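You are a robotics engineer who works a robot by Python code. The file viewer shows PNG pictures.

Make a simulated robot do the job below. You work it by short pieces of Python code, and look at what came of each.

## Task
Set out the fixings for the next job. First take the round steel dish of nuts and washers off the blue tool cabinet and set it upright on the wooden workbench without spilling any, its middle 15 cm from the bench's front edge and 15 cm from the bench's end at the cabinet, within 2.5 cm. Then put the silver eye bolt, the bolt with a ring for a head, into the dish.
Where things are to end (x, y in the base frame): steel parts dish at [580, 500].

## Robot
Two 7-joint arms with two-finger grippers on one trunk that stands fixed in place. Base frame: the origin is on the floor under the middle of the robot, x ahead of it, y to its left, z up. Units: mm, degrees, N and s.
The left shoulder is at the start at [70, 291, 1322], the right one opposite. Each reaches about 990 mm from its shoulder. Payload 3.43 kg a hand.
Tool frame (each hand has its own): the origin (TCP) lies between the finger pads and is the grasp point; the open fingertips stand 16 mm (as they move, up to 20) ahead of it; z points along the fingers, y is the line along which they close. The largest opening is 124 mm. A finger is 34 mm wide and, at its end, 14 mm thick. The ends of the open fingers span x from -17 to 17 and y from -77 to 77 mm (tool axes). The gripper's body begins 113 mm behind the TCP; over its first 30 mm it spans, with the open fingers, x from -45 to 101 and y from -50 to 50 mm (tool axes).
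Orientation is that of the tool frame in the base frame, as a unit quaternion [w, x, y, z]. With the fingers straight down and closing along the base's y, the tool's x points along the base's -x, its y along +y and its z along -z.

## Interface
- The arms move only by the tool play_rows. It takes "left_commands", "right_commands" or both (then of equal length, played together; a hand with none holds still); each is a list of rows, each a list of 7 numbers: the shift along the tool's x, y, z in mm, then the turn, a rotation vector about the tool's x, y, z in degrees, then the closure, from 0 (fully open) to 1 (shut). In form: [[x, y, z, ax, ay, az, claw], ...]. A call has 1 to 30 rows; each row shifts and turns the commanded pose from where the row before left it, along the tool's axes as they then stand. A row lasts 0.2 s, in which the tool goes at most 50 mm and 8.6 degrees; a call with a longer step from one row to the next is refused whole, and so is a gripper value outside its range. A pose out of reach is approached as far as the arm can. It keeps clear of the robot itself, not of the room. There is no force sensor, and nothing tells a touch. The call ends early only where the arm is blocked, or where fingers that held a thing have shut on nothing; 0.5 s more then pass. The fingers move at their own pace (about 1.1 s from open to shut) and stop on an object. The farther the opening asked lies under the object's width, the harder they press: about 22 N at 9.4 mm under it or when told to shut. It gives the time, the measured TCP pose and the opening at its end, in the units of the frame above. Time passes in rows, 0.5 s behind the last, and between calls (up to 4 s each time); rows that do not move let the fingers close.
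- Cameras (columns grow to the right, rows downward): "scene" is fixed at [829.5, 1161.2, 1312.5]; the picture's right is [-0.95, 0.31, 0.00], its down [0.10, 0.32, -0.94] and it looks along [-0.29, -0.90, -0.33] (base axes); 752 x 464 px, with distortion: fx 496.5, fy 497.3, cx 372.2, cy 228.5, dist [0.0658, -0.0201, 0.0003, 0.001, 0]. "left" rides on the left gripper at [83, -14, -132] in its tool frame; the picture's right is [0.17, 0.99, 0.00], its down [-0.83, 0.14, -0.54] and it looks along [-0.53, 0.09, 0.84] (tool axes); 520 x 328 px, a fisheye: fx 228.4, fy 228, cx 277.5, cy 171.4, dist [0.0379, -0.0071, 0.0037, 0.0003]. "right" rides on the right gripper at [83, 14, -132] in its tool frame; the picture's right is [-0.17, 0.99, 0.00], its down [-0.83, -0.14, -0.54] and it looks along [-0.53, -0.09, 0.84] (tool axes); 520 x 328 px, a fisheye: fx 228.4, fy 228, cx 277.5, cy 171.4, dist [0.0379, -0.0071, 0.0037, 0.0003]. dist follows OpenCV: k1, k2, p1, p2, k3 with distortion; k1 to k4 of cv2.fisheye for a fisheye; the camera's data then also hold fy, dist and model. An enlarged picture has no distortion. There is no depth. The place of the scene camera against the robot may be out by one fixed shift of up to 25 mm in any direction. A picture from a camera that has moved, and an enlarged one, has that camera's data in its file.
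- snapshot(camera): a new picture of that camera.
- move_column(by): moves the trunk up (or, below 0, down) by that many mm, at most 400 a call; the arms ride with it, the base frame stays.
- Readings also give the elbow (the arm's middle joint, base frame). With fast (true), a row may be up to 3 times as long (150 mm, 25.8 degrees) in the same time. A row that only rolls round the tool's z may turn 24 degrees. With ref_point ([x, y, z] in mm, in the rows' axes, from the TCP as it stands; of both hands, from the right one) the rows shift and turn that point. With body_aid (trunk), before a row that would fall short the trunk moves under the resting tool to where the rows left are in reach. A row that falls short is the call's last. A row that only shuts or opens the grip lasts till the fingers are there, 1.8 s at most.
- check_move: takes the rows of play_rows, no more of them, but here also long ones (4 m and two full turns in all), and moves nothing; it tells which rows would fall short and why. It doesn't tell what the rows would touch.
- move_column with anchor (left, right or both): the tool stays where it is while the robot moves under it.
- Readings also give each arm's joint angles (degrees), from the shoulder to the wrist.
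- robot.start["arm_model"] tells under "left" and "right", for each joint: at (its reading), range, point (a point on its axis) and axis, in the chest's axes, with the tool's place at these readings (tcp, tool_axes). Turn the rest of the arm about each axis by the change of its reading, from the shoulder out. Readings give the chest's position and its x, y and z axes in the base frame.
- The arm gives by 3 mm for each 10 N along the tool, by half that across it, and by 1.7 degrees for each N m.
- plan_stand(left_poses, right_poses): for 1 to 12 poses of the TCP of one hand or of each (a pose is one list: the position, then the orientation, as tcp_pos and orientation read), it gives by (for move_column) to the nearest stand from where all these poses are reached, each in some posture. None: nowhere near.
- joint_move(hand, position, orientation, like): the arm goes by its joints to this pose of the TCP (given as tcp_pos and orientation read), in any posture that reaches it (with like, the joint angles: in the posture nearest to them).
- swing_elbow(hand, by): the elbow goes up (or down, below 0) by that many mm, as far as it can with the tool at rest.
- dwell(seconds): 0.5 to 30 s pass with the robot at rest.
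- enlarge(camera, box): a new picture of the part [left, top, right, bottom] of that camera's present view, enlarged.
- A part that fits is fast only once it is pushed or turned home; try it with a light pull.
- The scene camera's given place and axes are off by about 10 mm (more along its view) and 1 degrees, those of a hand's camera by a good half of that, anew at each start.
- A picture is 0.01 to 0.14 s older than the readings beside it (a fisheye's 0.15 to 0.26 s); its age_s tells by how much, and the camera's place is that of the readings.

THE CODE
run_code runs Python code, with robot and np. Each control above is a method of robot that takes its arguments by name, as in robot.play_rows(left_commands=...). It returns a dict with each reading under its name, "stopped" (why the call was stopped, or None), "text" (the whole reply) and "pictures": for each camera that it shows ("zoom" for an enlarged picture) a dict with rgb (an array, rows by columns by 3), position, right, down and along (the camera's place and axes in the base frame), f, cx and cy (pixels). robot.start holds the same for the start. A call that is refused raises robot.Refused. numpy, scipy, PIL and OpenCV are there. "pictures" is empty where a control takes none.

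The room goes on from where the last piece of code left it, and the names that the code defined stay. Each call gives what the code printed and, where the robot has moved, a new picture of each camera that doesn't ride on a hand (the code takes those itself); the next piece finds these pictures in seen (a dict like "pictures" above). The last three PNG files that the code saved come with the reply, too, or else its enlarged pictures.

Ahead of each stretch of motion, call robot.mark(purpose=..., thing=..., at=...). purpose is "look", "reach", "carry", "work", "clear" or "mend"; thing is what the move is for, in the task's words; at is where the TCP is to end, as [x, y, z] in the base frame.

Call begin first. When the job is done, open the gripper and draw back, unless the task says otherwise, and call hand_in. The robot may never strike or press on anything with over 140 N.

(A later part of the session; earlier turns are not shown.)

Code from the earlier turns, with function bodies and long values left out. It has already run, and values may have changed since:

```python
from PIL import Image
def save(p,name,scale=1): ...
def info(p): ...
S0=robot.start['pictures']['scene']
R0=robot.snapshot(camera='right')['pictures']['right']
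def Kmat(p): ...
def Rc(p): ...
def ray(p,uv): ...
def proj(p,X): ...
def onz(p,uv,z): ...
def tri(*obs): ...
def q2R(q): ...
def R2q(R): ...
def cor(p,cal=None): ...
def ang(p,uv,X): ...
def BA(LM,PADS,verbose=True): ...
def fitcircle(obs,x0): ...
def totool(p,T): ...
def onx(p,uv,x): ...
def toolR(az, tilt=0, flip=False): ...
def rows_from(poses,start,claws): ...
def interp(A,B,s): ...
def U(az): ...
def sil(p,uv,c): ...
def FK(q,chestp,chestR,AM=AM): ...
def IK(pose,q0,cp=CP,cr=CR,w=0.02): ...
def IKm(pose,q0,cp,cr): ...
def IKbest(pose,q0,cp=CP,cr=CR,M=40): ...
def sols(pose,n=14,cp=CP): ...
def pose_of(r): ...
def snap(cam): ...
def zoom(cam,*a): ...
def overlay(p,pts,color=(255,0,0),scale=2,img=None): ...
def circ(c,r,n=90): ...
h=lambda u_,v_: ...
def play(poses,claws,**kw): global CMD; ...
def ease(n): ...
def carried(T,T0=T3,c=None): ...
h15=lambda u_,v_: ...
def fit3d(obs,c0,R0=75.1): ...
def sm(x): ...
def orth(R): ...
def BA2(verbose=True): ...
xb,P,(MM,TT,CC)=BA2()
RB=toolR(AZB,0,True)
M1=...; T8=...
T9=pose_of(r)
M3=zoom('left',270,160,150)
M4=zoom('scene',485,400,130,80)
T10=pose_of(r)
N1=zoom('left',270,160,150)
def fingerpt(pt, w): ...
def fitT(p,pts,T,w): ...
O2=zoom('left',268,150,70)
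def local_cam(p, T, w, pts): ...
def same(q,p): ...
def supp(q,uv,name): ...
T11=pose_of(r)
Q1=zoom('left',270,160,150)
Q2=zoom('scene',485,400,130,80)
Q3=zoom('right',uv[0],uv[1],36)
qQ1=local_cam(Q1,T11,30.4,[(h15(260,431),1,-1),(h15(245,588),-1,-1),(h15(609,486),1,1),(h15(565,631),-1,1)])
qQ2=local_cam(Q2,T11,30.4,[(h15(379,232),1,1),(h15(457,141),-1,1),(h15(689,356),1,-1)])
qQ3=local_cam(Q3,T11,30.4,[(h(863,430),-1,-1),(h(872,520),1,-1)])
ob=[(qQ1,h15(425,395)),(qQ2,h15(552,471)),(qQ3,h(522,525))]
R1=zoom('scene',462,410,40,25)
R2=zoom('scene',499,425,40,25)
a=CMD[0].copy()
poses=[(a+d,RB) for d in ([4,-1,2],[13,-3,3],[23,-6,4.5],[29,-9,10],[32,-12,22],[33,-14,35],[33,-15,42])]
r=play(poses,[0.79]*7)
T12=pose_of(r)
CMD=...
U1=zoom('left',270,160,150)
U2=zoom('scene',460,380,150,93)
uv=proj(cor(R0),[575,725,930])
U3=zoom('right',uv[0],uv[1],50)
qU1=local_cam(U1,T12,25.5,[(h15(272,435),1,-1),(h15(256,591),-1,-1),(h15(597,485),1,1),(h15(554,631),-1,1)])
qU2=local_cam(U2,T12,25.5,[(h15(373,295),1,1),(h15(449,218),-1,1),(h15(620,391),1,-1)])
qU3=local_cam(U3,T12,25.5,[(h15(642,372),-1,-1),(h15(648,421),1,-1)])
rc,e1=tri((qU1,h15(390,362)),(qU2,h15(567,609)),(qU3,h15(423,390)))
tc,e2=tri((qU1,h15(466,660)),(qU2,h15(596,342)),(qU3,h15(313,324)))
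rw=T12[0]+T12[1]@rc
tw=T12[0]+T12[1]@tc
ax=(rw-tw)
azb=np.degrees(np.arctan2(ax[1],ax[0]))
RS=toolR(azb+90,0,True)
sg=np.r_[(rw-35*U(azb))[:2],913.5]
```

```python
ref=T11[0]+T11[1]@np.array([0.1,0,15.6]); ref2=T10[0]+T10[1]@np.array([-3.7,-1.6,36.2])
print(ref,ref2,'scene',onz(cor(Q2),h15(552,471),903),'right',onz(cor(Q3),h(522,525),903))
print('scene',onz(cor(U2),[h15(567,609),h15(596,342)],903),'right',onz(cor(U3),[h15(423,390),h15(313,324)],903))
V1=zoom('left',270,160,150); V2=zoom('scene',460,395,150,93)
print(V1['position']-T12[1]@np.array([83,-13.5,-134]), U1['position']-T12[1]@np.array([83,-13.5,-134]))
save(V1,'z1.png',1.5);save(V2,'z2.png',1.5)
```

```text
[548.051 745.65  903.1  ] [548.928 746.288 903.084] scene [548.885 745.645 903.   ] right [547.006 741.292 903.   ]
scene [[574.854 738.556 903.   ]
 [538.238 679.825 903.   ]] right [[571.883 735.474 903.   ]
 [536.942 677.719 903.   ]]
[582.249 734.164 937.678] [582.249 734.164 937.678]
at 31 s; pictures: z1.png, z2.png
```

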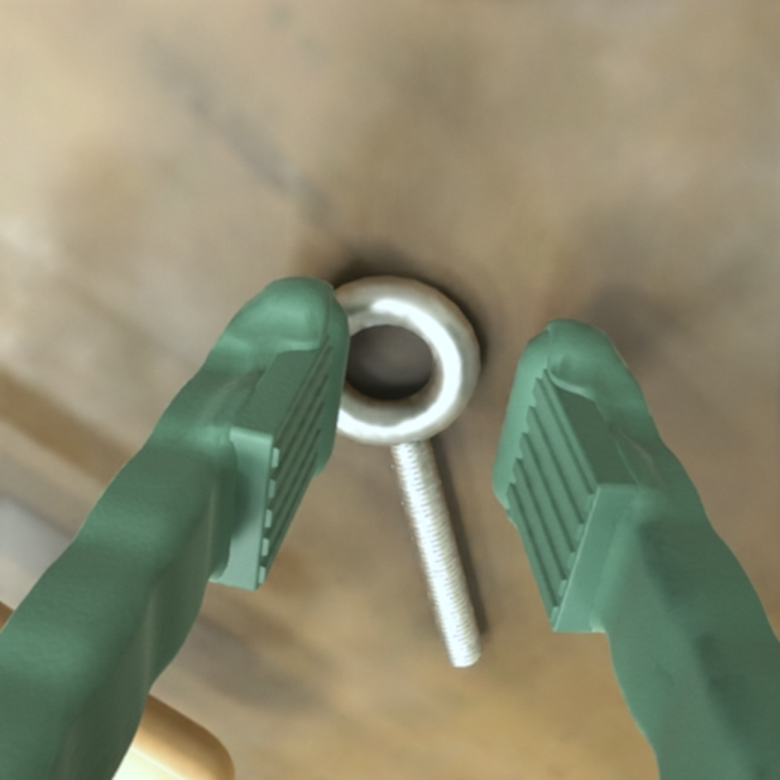

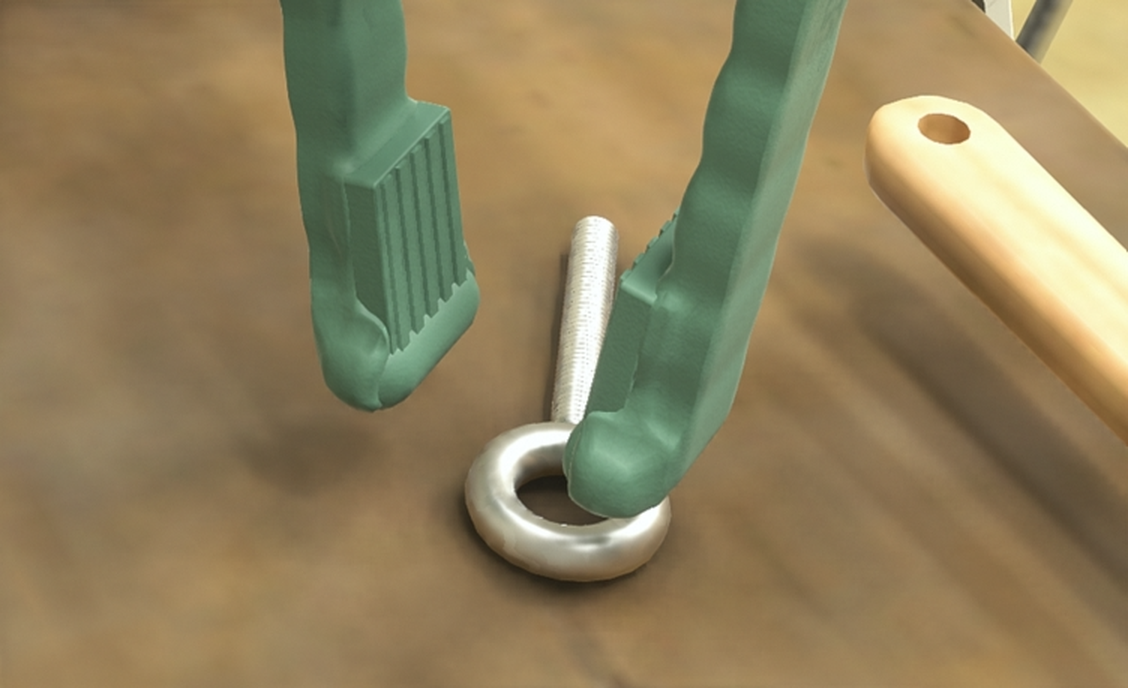

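```python
rw=np.array([574.3,738.8,903]); azb=58.2
RS=toolR(azb+90,0,True); sg=np.r_[(rw-35*U(azb))[:2],913.5]
robot.mark(purpose='mend',thing='silver eye bolt',at=[float(v) for v in sg])
a=CMD; poses=[]
for s,sz in zip(ease(6),(0,0.03,0.15,0.4,0.72,1)):
    p,R=interp(a,(sg,RS),s); p[2]=a[0][2]+(927-a[0][2])*sz; poses.append((p,R))
r=play(poses,[0.85]*6); T13=pose_of(r)
V1=zoom('left',275,140,150); V2=zoom('scene',460,385,150,93); uv=proj(cor(R0),[560,715,915]); V3=zoom('right',uv[0],uv[1],45)
save(V1,'z1.png',1.5);save(V2,'z2.png',1.5);save(V3,'z3.png',1.5)
```

```text
stopped None t 32.3 tcp [555.9 708.9 927.4] err [ 0.  -0.2  0.4] rot err [0.1  0.06 0.05] w 18.4 q [116.3, 56.6, -113.7, 45.8, -73.7, 16.0, -40.3] chest [51.3, 0.3, 1331.5]
at 32 s; pictures: scene, z1.png, z2.png, z3.png
```

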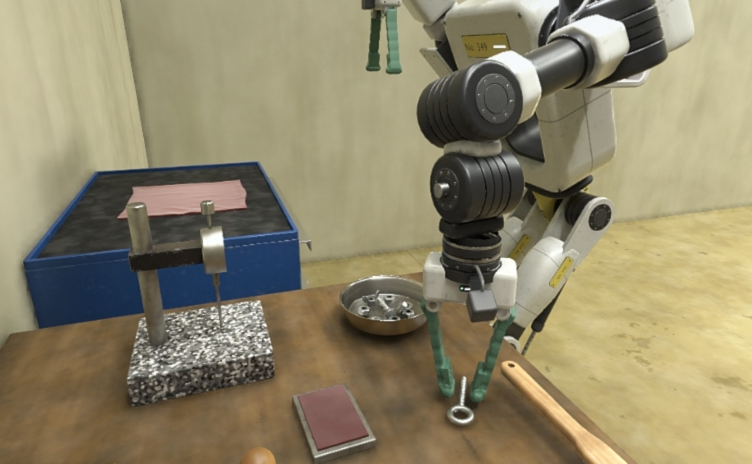

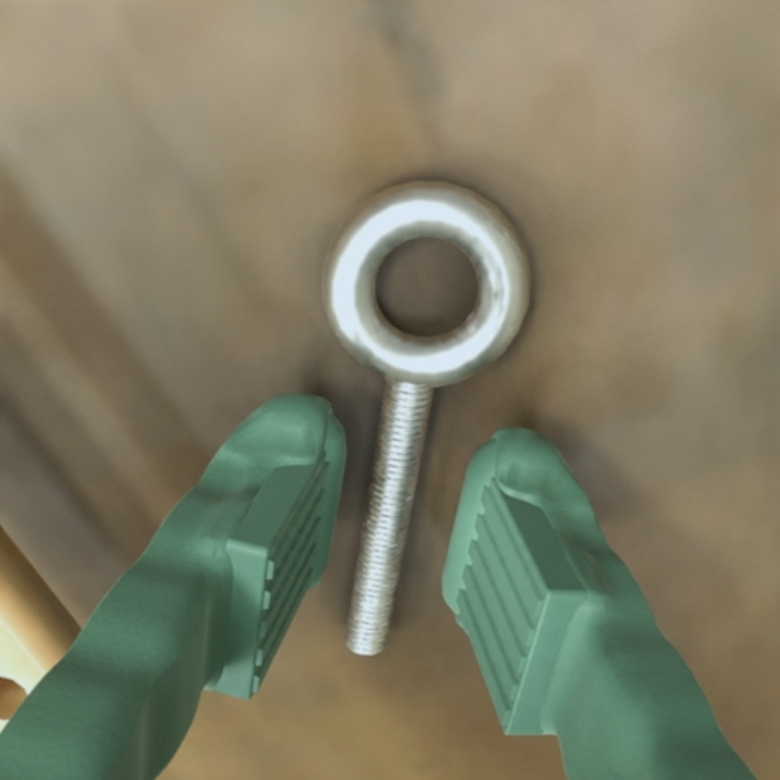

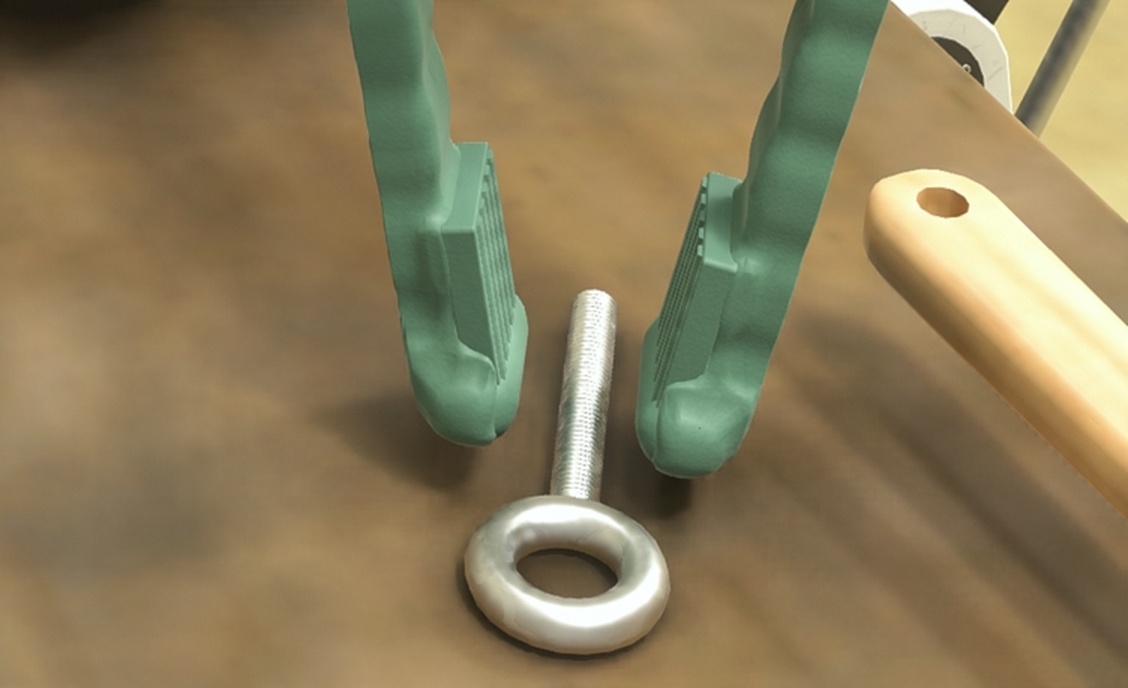

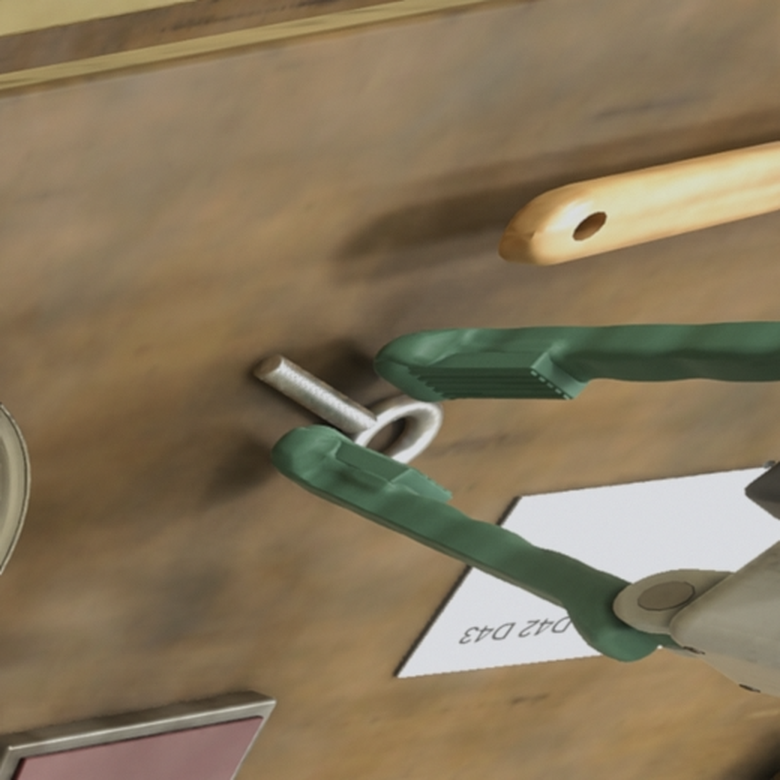

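```python
poses=[(np.r_[sg[:2],z],RS) for z in (922,917.5,915,914,913.5,913.5)]
r=play(poses,[0.85,0.85,0.85,1,1,1]); T14=pose_of(r)
W1=zoom('left',275,140,150); W2=zoom('scene',460,385,150,93)
if r['left_width']>3.5:
    robot.mark(purpose='carry',thing='silver eye bolt',at=[585.,500.,938.])
    poses=[(np.r_[sg[:2],z],RS) for z in (916,919,924,932,940)]
    r=play(poses,[1]*5); T15=pose_of(r)
    if r['stopped']: CMD=(T15[0].copy(),T15[1])
W3=zoom('left',275,140,150); W4=zoom('scene',460,385,150,93)
Image.fromarray(np.hstack([W1['rgb'],W3['rgb']])).save('z1.png');save(W2,'z2.png',1.5);save(W4,'z3.png',1.5)
```

```text
stopped None t 33.6 tcp [557.3 708.8 916.3] err [ 1.4 -0.3  2.8] rot err [ 0.06 -0.1   0.05] w 7.1 q [114.6, 55.8, -113.6, 44.4, -72.4, 16.7, -40.5] chest [50.1, -0.3, 1331.3]
stopped None t 35.1 tcp [557.  709.8 937.8] err [ 1.1  0.7 -2.2] rot err [ 0.16 -0.04 -0.05] w 7.1 q [117.5, 56.6, -113.4, 45.5, -75.3, 15.8, -41.1] chest [52.6, -0.6, 1331.1]
at 35 s; pictures: scene, z1.png, z2.png, z3.png
```

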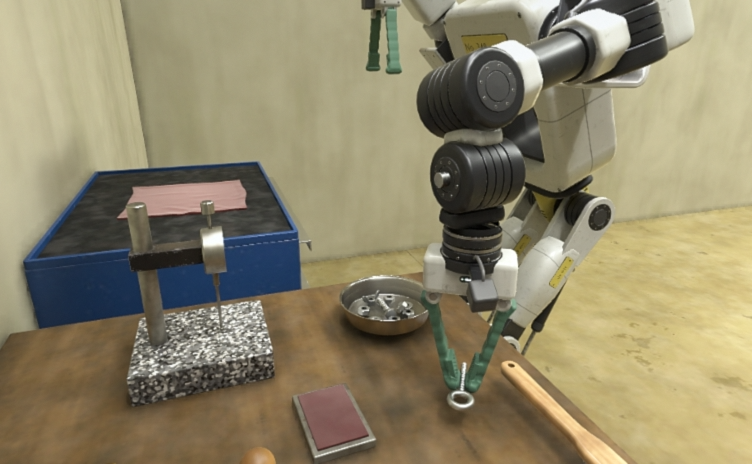

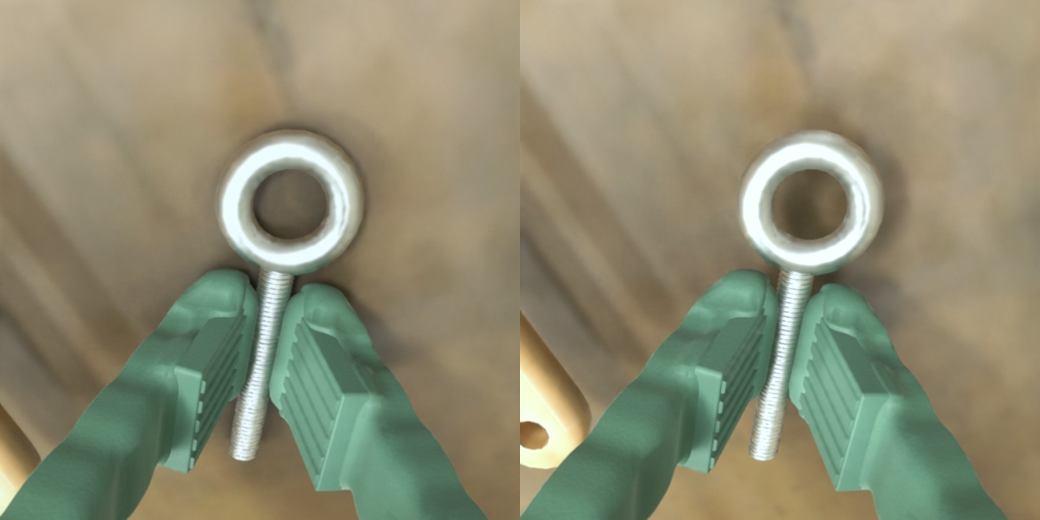

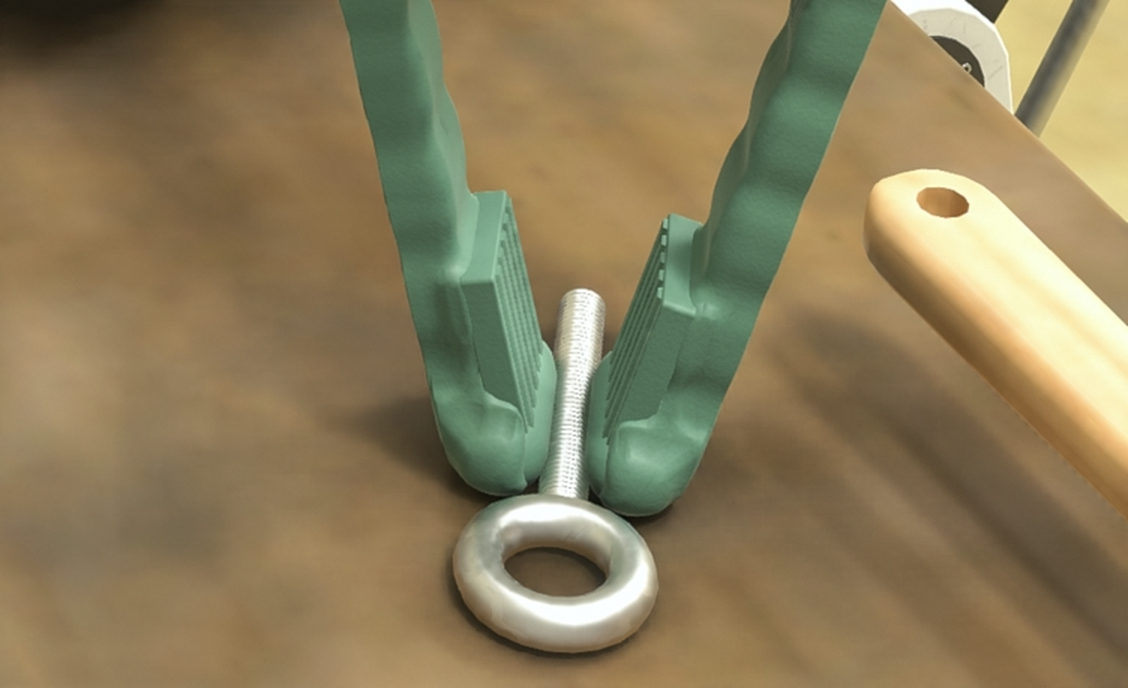

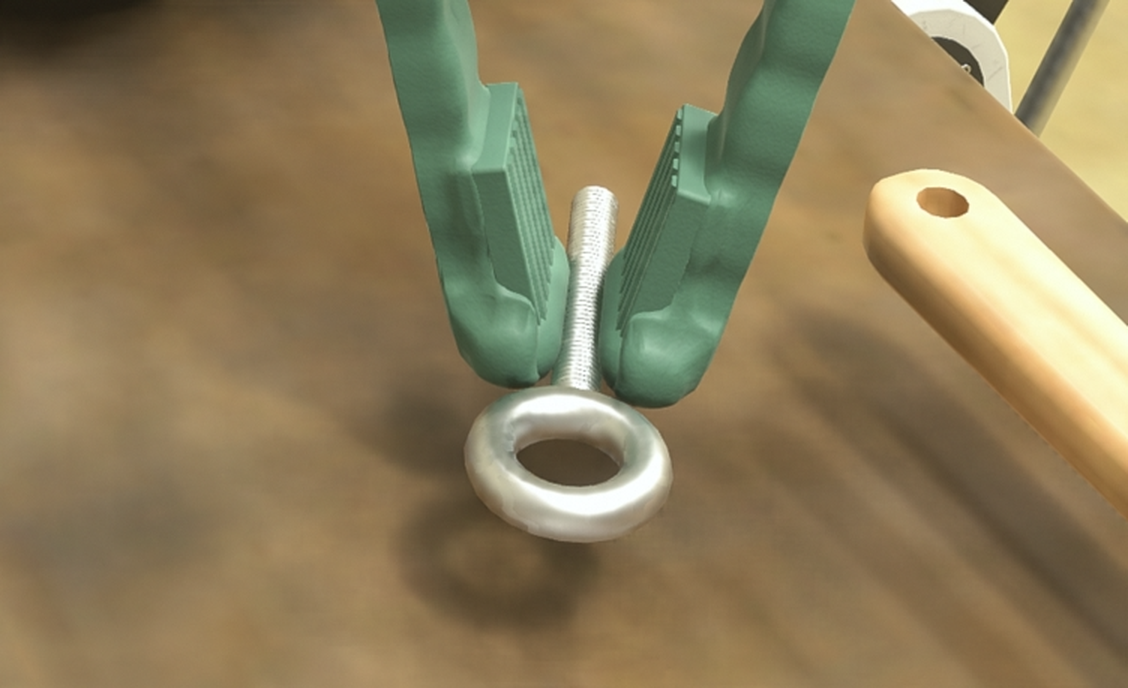

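```python
X1=zoom('scene',386,303,100,62); uv=proj(cor(R0),[580,500,920]); X2=zoom('right',uv[0],uv[1],48)
uv=proj(cor(snap('left')),[580,500,920]); X3=zoom('left',uv[0],uv[1],100)
save(X1,'z1.png',1.5);save(X2,'z2.png',2);save(X3,'z3.png',2)
```

```text
at 35 s; pictures: z1.png, z2.png, z3.png
```

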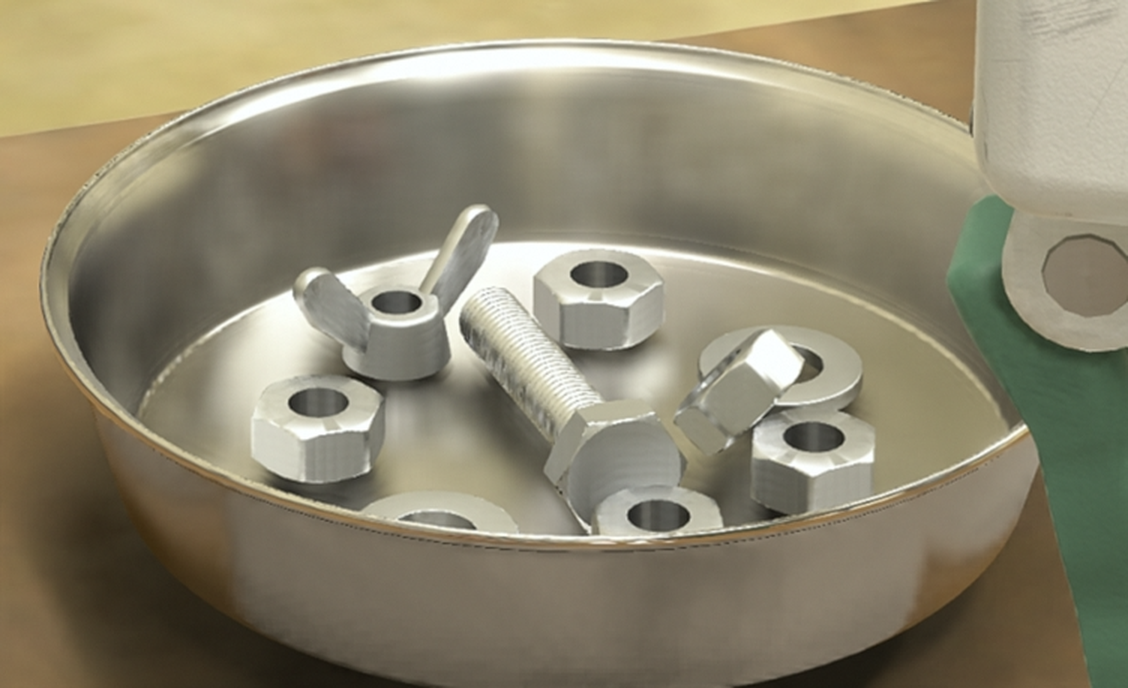

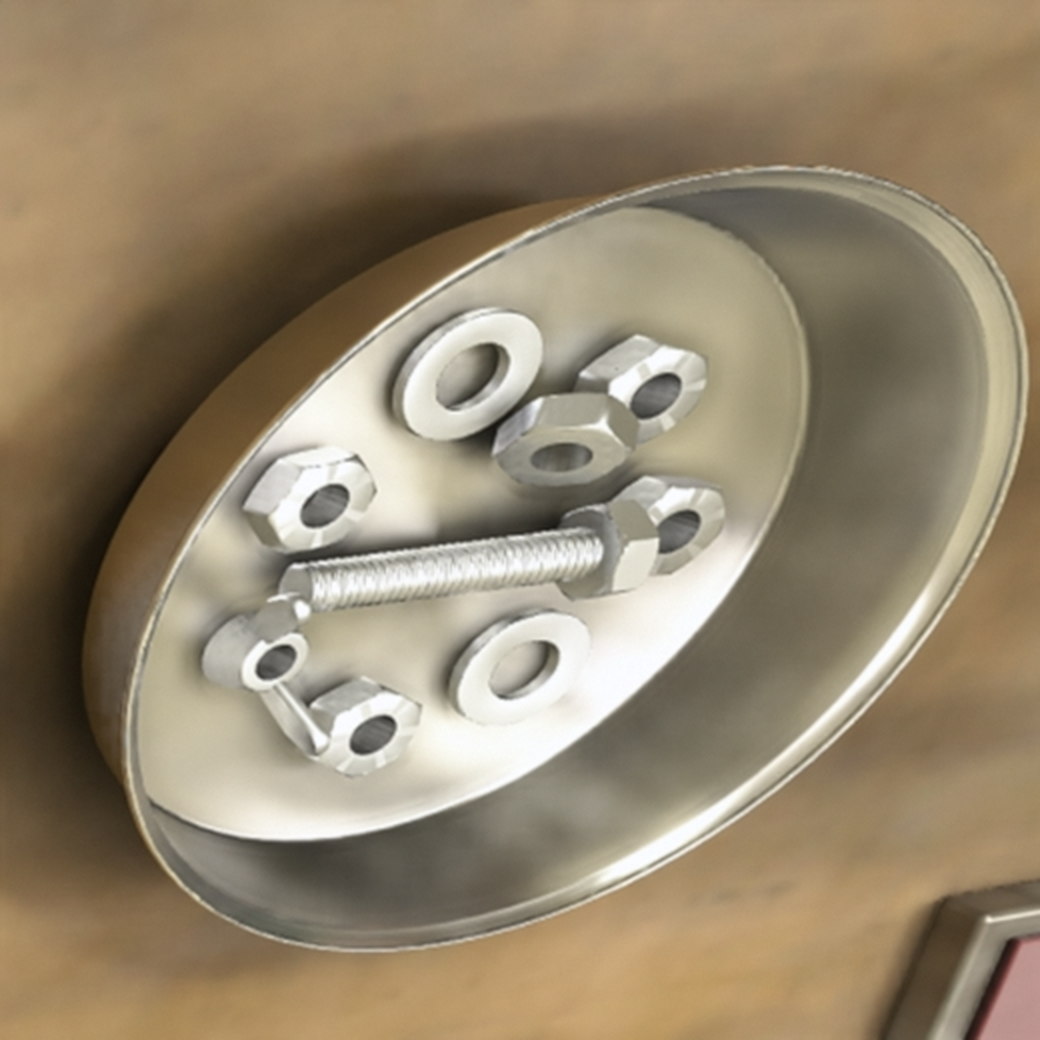

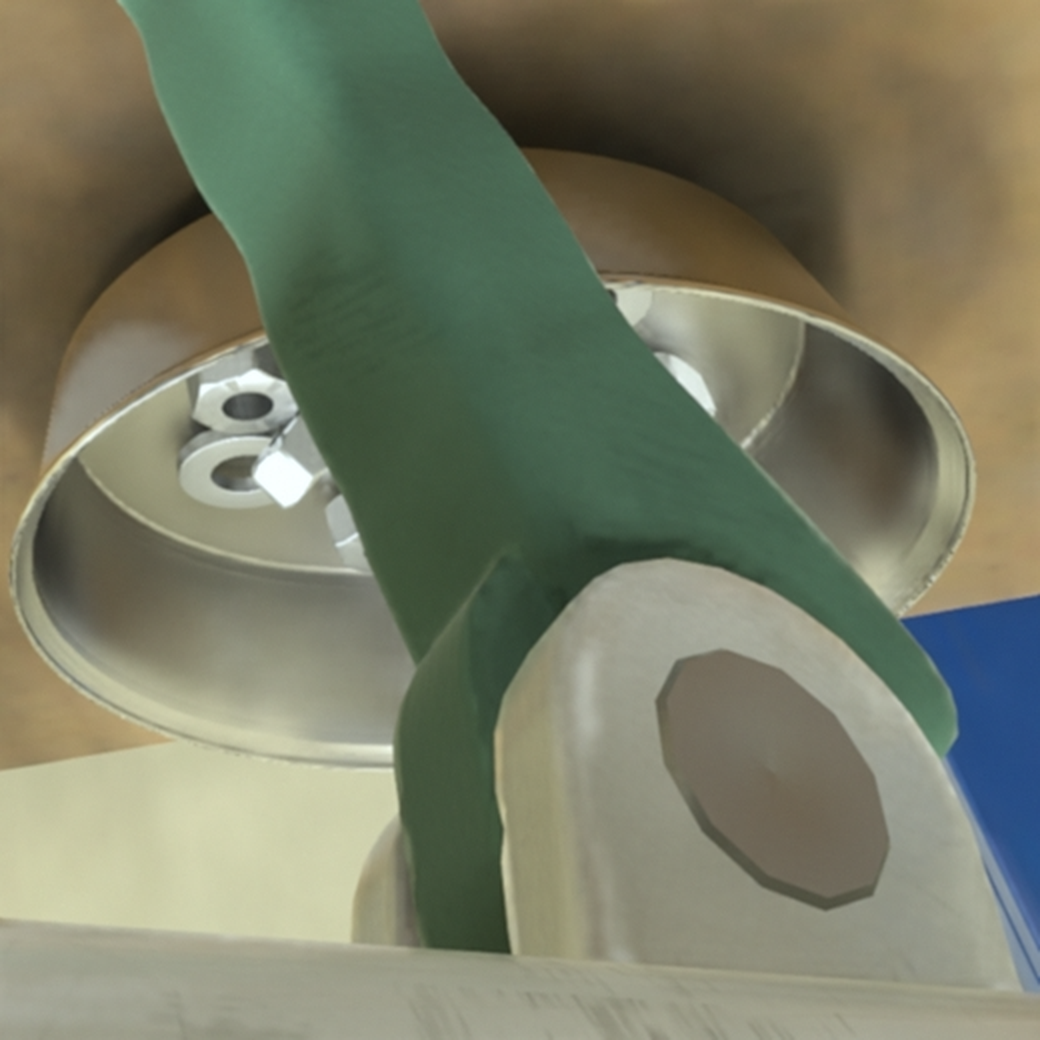

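```python
HW={}
for n_,a_,b_ in [('wing',(397,301),(277,662)),('nutB',(599,273),(325,506)),('nutE',(319,403),(373,735)),('nutA',(815,437),(657,395)),('nutC',(659,516),(676,531)),('w1',(790,362),(470,377)),('w2',(436,524),(524,669)),('nutD',(772,345),(585,405)),('head',(615,410),(642,562)),('wa',(478,210),(302,607)),('wb',(312,274),(320,745)),('end',(485,305),(293,587))]:
    HW[n_],e=tri((cor(X1),h15(*a_)),(cor(X2),h(*b_))); print(n_,HW[n_],e)
pX1=[h15(*x) for x in [(39,290),(60,210),(130,140),(250,80),(400,47),(550,39),(700,47),(850,77),(960,122),(1000,455),(880,512),(740,542),(600,550),(450,540),(300,506),(170,450),(80,380)]]
pX2=[h(*x) for x in [(790,165),(900,185),(985,255),(1027,360),(1010,490),(940,625),(830,750),(700,855),(550,926),(390,952),(260,932),(165,865),(122,760),(135,640),(200,515),(300,395),(430,285),(560,215),(680,176)]]
dc,dn,e=fit3d([(X1,pX1),(X2,pX2)],[580,500,939]); print('dish',dc,dn,e)
gx,gy=np.meshgrid(np.arange(500,660,1.),np.arange(420,580,1.)); FL=dc[2]-28.7
rr_=np.hypot(gx-dc[0],gy-dc[1]); Hm=FL+np.clip((rr_-63)/0.296,0,29)
def disc(c,r_,z): 
    m=np.hypot(gx-c[0],gy-c[1])<r_; Hm[m]=np.maximum(Hm[m],z)
for n_ in('nutA','nutB','nutC','nutE'): disc(HW[n_],9.5,HW[n_][2])
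for n_ in('w1','w2'): disc(HW[n_],12,FL+2.5)
disc(HW['wing'],8,HW['wing'][2]); disc(HW['nutD'],8,HW['nutD'][2]); disc(HW['nutD']+[5,0,0],8,FL+10)
for s in np.linspace(0,1,20):
    disc(HW['head']+[(s-.5)*12,0,0],4,HW['head'][2]); disc(HW['end']*(1-s)+HW['head']*s,4,FL+8+4.5*s)
    for w_ in('wa','wb'): p=HW['wing']*(1-s)+HW[w_]*s; disc(p,3,p[2]+1)
res=[]
for az in range(20,101,5):
    ux=U(az)
    for x in np.arange(556,606,2.):
        for y in np.arange(476,526,2.):
            a_=(gx-x)*ux[0]+(gy-y)*ux[1]; b_=-(gx-x)*ux[1]+(gy-y)*ux[0]
            rho=np.hypot(a_-35,b_); ringm=(rho<17)&(rho>7); sh=(np.abs(b_)<4.5)&(a_>-36)&(a_<20)
            dd=np.hypot(np.maximum(np.abs(a_)-11,0),np.maximum(np.abs(np.abs(b_)-14)-4.5,0)); fm=dd<7
            zf=(Hm[fm]-(7-np.sqrt(49-dd[fm]**2))).max()
            zr,zs=Hm[ringm].max(),Hm[sh].max()
            res.append((max(zf,zr,zs),az,x,y,zf,zr,zs))
res=np.array(res)
for az in range(20,101,10):
    m=res[res[:,1]==az]; print(m[np.argsort(m[:,0])[:2]].round(1))
print('floor',FL)
```

```text
wing [594.  467.6 920.7] [0.5, 0.5]
nutB [562.7 467.9 920.2] [0.4, 0.4]
nutE [613.7 491.8 920. ] [0.4, 0.4]
nutA [550.8 523.2 919.9] [0.5, 0.5]
nutC [579.2 536.4 919.8] [0.5, 0.5]
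w1 [542.9 492.4 914.5] [0.4, 0.4]
w2 [606.3 521.3 915.3] [0.4, 0.4]
nutD [549.3 505.5 925.1] [1.4, 1.4]
head [580.4 523.1 929.3] [0.8, 0.8]
wa [578.9 461.4 930. ] [0.9, 0.9]
wb [608.7 473.1 930.3] [0.5, 0.5]
end [580.1 468.3 917.9] [1.0, 1.0]
dish [578.779 500.538 939.603] [-0.012  0.01   1.   ] 1.3164235199389407
[[923.7  20.  578.  492.  923.7 920.  921.5]
 [924.4  20.  580.  492.  924.4 920.  921.5]]
[[925.1  30.  560.  484.  925.1 922.9 921. ]
 [925.1  30.  572.  492.  925.1 920.  922. ]]
[[925.   40.  586.  492.  925.  920.  921.3]
 [925.1  40.  556.  480.  925.1 923.2 923.5]]
[[925.2  50.  584.  490.  925.2 920.  921.3]
 [925.4  50.  586.  492.  925.4 913.4 921.3]]
[[927.9  60.  590.  496.  927.9 913.4 921. ]
 [928.5  60.  602.  500.  928.5 925.4 926.1]]
[[926.6  70.  604.  498.  926.2 916.5 926.6]
 [927.6  70.  602.  498.  926.8 913.4 927.6]]
[[926.5  80.  556.  506.  926.5 919.9 925.1]
 [926.6  80.  598.  500.  926.  919.8 926.6]]
[[925.1  90.  558.  502.  925.1 919.9 925.1]
 [925.1  90.  556.  502.  925.1 919.9 925.1]]
[[925.1 100.  556.  482.  920.2 925.1 925.1]
 [925.1 100.  556.  480.  920.2 925.1 925.1]]
floor 910.903013623356
at 35 s; pictures: none, as the robot has not moved
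```

```python
RD=toolR(48+90,0,True); dp=np.array([586,492,943.0])
a=CMD; N=15; poses=[]
for i in range(1,N+1):
    t=i/N; p,R=interp(a,(dp,RD),sm(t/0.8)); p[2]=a[0][2]+(975-a[0][2])*sm(t/0.3)+(dp[2]-975)*sm((t-0.65)/0.35); poses.append((p,R))
print(np.array([p for p,_ in poses]).round())
c=robot.check_move(left_commands=rows_from(poses+[(dp+[0,0,60],RD),(dp+[-30,25,150],RD)],CMD,[1]*(N+2))); print(c['text'])
if 'every row' in c['text']:
    robot.mark(purpose='carry',thing='silver eye bolt',at=[float(v) for v in dp])
    r=play(poses,[1]*N); T16=pose_of(r)
    if r['stopped']: CMD=(T16[0].copy(),T16[1])
    Y1=zoom('left',275,160,200); Y2=zoom('scene',386,298,110,68)
    save(Y1,'z1.png',2);save(Y2,'z2.png',1.5)
```

```text
[[556. 705. 944.]
 [558. 693. 955.]
 [561. 675. 966.]
 [564. 653. 974.]
 [567. 627. 975.]
 [571. 601. 975.]
 [575. 574. 975.]
 [578. 548. 975.]
 [581. 526. 975.]
 [584. 508. 975.]
 [585. 496. 970.]
 [586. 492. 962.]
 [586. 492. 953.]
 [586. 492. 946.]
 [586. 492. 943.]]
every row is in reach
stopped None t 38.4 tcp [586.6 492.9 943. ] err [0.6 0.9 0. ] rot err [ 0.15 -0.06 -0.16] w 6.9 q [124.8, 50.9, -117.9, 81.1, -70.8, 9.1, -11.6] chest [52.4, -0.3, 1329.6]
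at 38 s; pictures: scene, z1.png, z2.png
```

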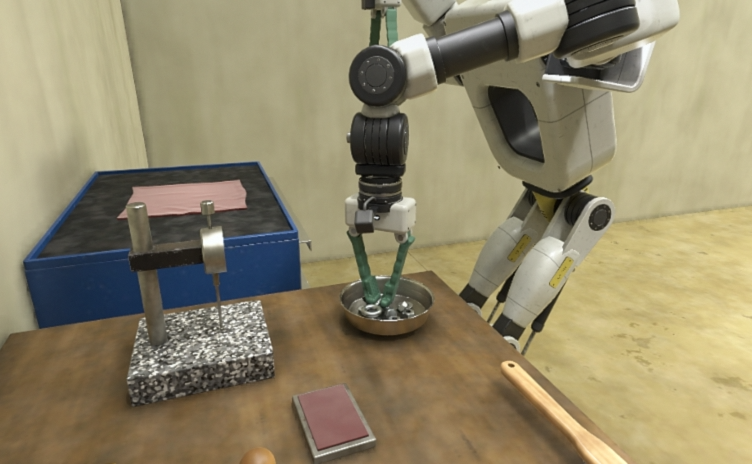

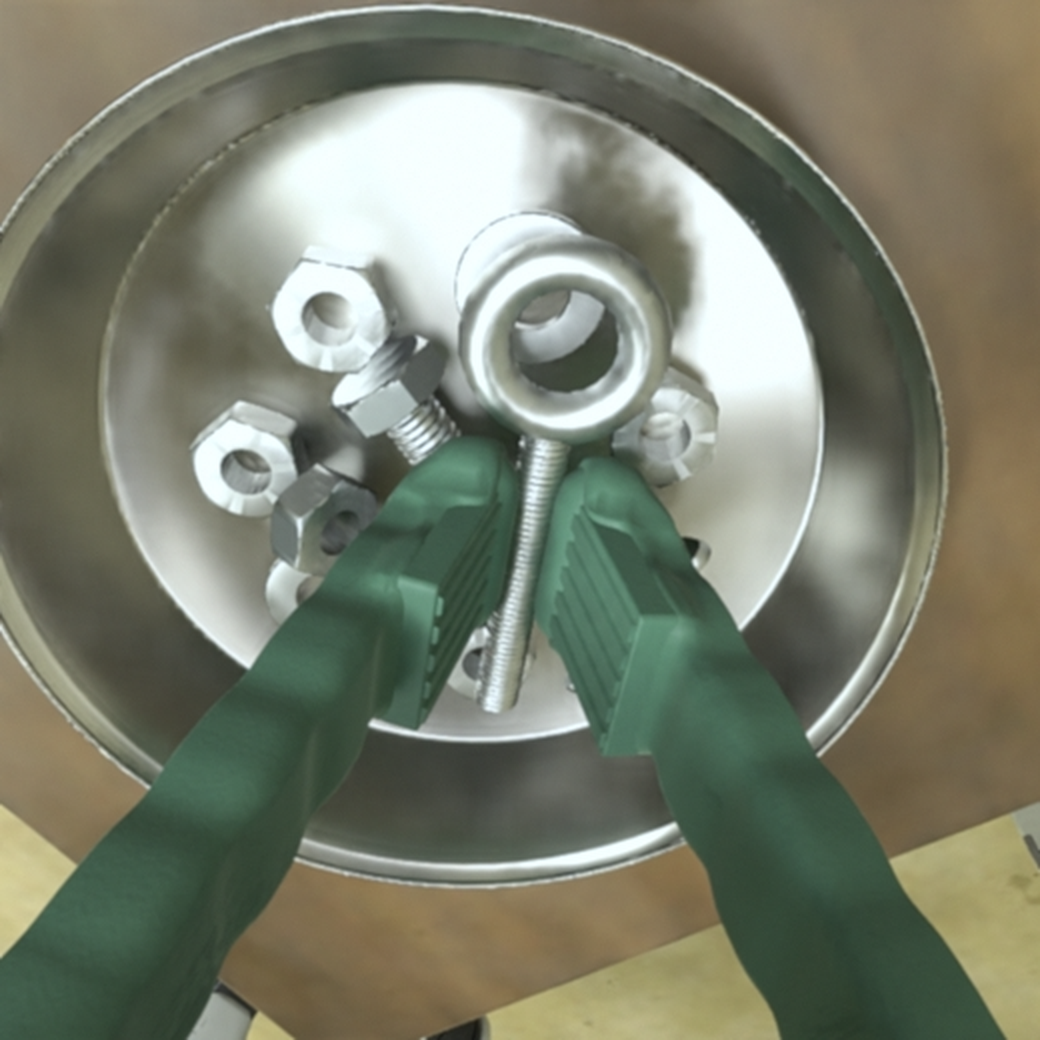

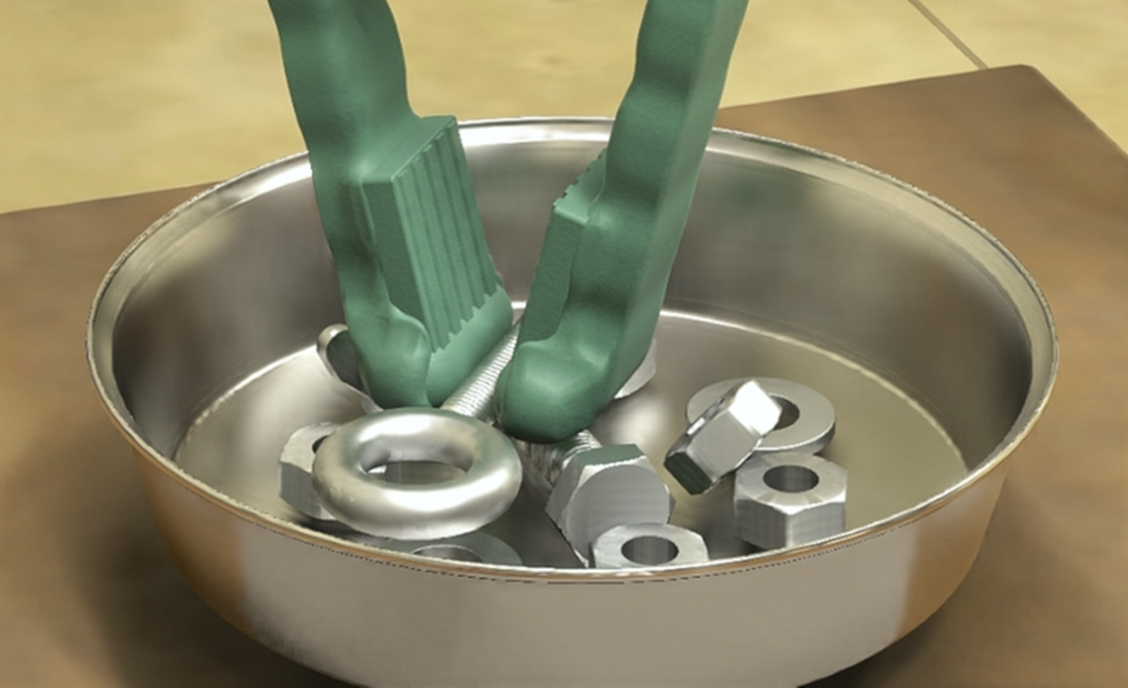

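```python
end=dp+[-30,25,150]
robot.mark(purpose='clear',thing='silver eye bolt',at=[float(v) for v in end])
offs=[[0,0,-0.5],[0,0,-0.5],[0,0,-0.5],[0,0,6],[0,0,24],[-2,2,52],[-9,8,85],[-19,16,117],[-27,22,140],[-30,25,150]]
r=play([(dp+o,RD) for o in offs],[0.875]*5+[0.8,0.4,0,0,0]); T17=pose_of(r)
Y3=zoom('scene',386,298,110,68); uv=proj(cor(R0),[580,500,920]); Y4=zoom('right',uv[0],uv[1],56)
LF=snap('left'); uv=proj(cor(LF),[580,500,920]); Y5=zoom('left',uv[0],uv[1],130)
save(Y3,'z1.png',1.5);save(Y4,'z2.png',2);save(Y5,'z3.png',2)
```

```text
stopped None t 41.0 tcp [ 556.7  518.5 1093. ] err [0.7 1.5 0. ] rot err [0.1  0.05 0.1 ] w 124.3 q [148.5, 54.5, -127.1, 88.4, -81.7, 18.7, -12.9] chest [52.1, 0.9, 1331.2]
at 41 s; pictures: scene, z1.png, z2.png, z3.png
```

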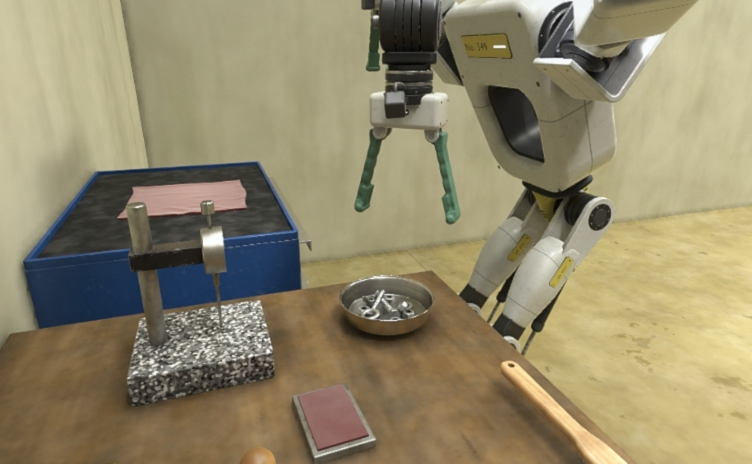

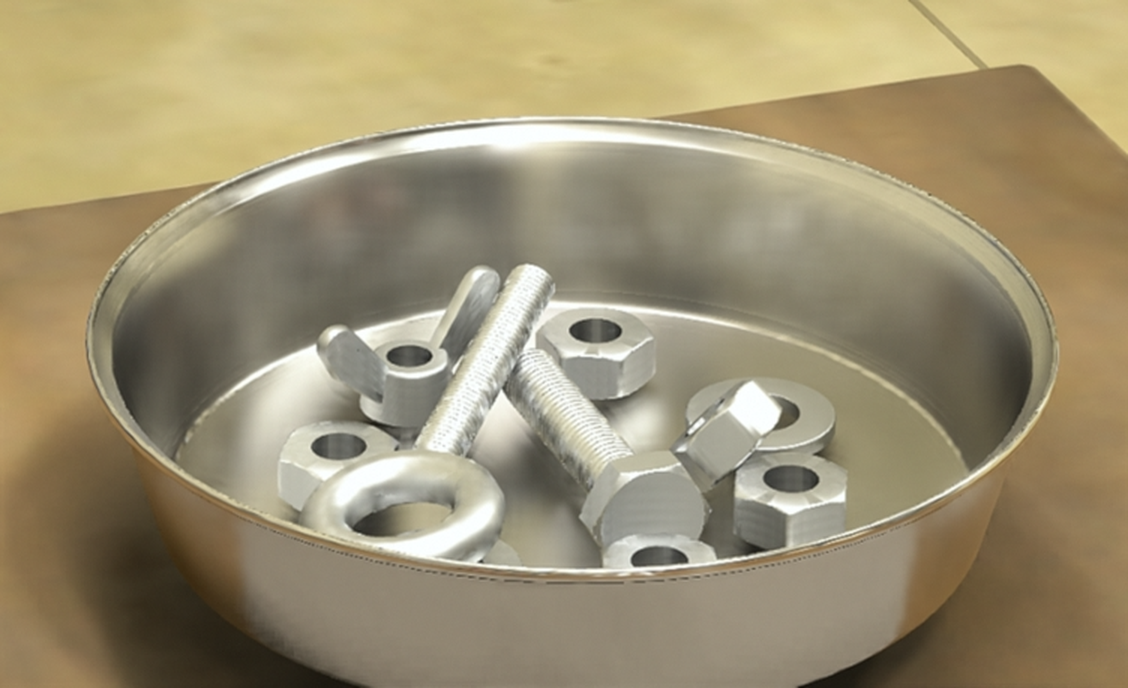

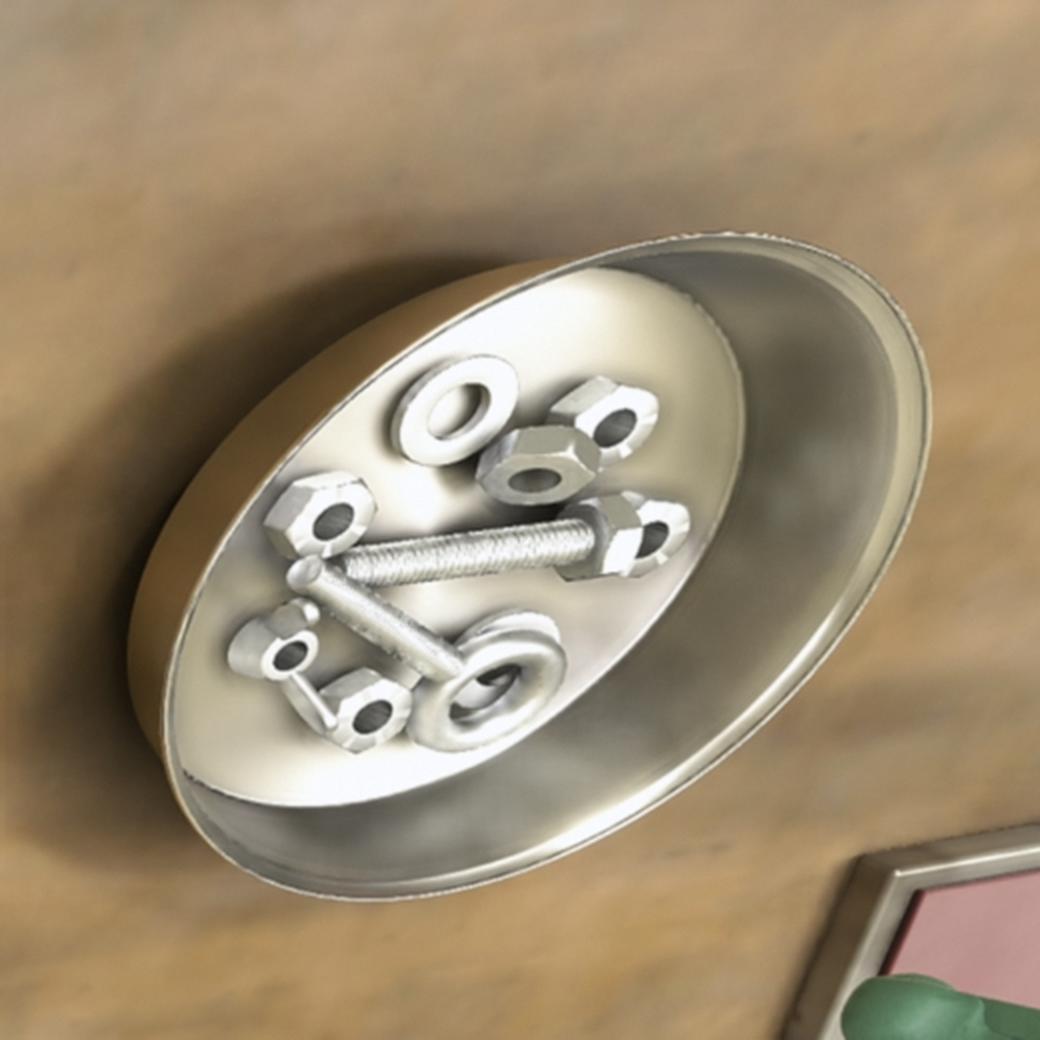

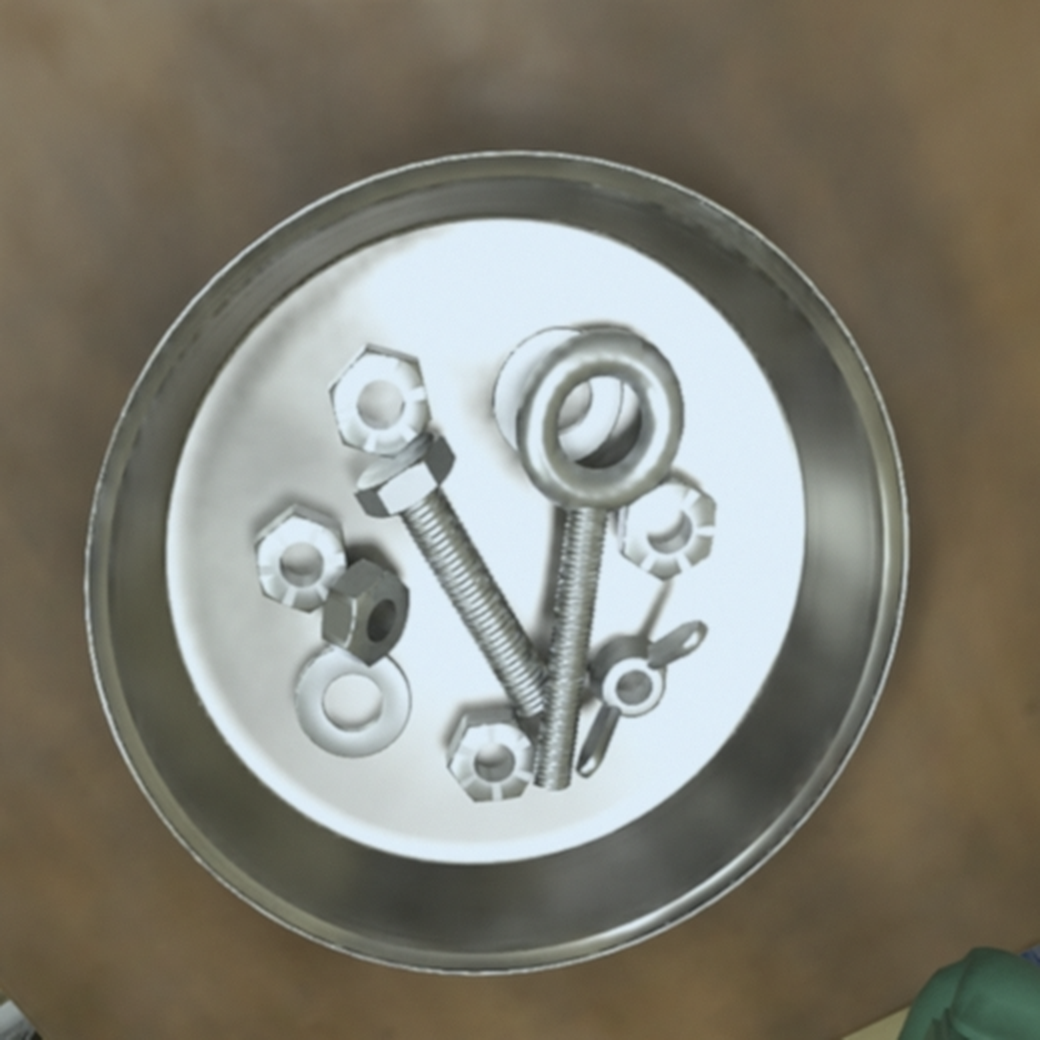

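```python
pY3=[h15(*x) for x in [(85,345),(110,265),(200,190),(330,142),(480,119),(600,117),(750,134),(900,180),(1010,252),(1058,355),(1020,450),(900,532),(750,571),(580,583),(400,566),(240,515),(125,436)]]
pY5=[h(*x) for x in [(520,150),(700,196),(840,326),(908,540),(850,760),(690,918),(480,975),(280,918),(130,770),(85,585),(135,385),(300,212)]]
dc,dn,e=fit3d([(Y3,pY3),(Y5,pY5)],[580,500,939]); print('dish',dc,dn,e,'from bench corner',dc[:2]-P['corner'][:2])
SF=snap('scene'); Image.fromarray(np.vstack([S0['rgb'],SF['rgb']])).save('z1.png'); save(LF,'z2.png',2)
RF=snap('right'); Image.fromarray(np.vstack([R0['rgb'],RF['rgb']])).resize((780,984)).save('z3.png')
```

```text
dish [578.559 501.388 939.826] [-0.001  0.015  1.   ] 1.7116886644938099 from bench corner [148.289 150.235]
at 41 s; pictures: z1.png, z2.png, z3.png
```

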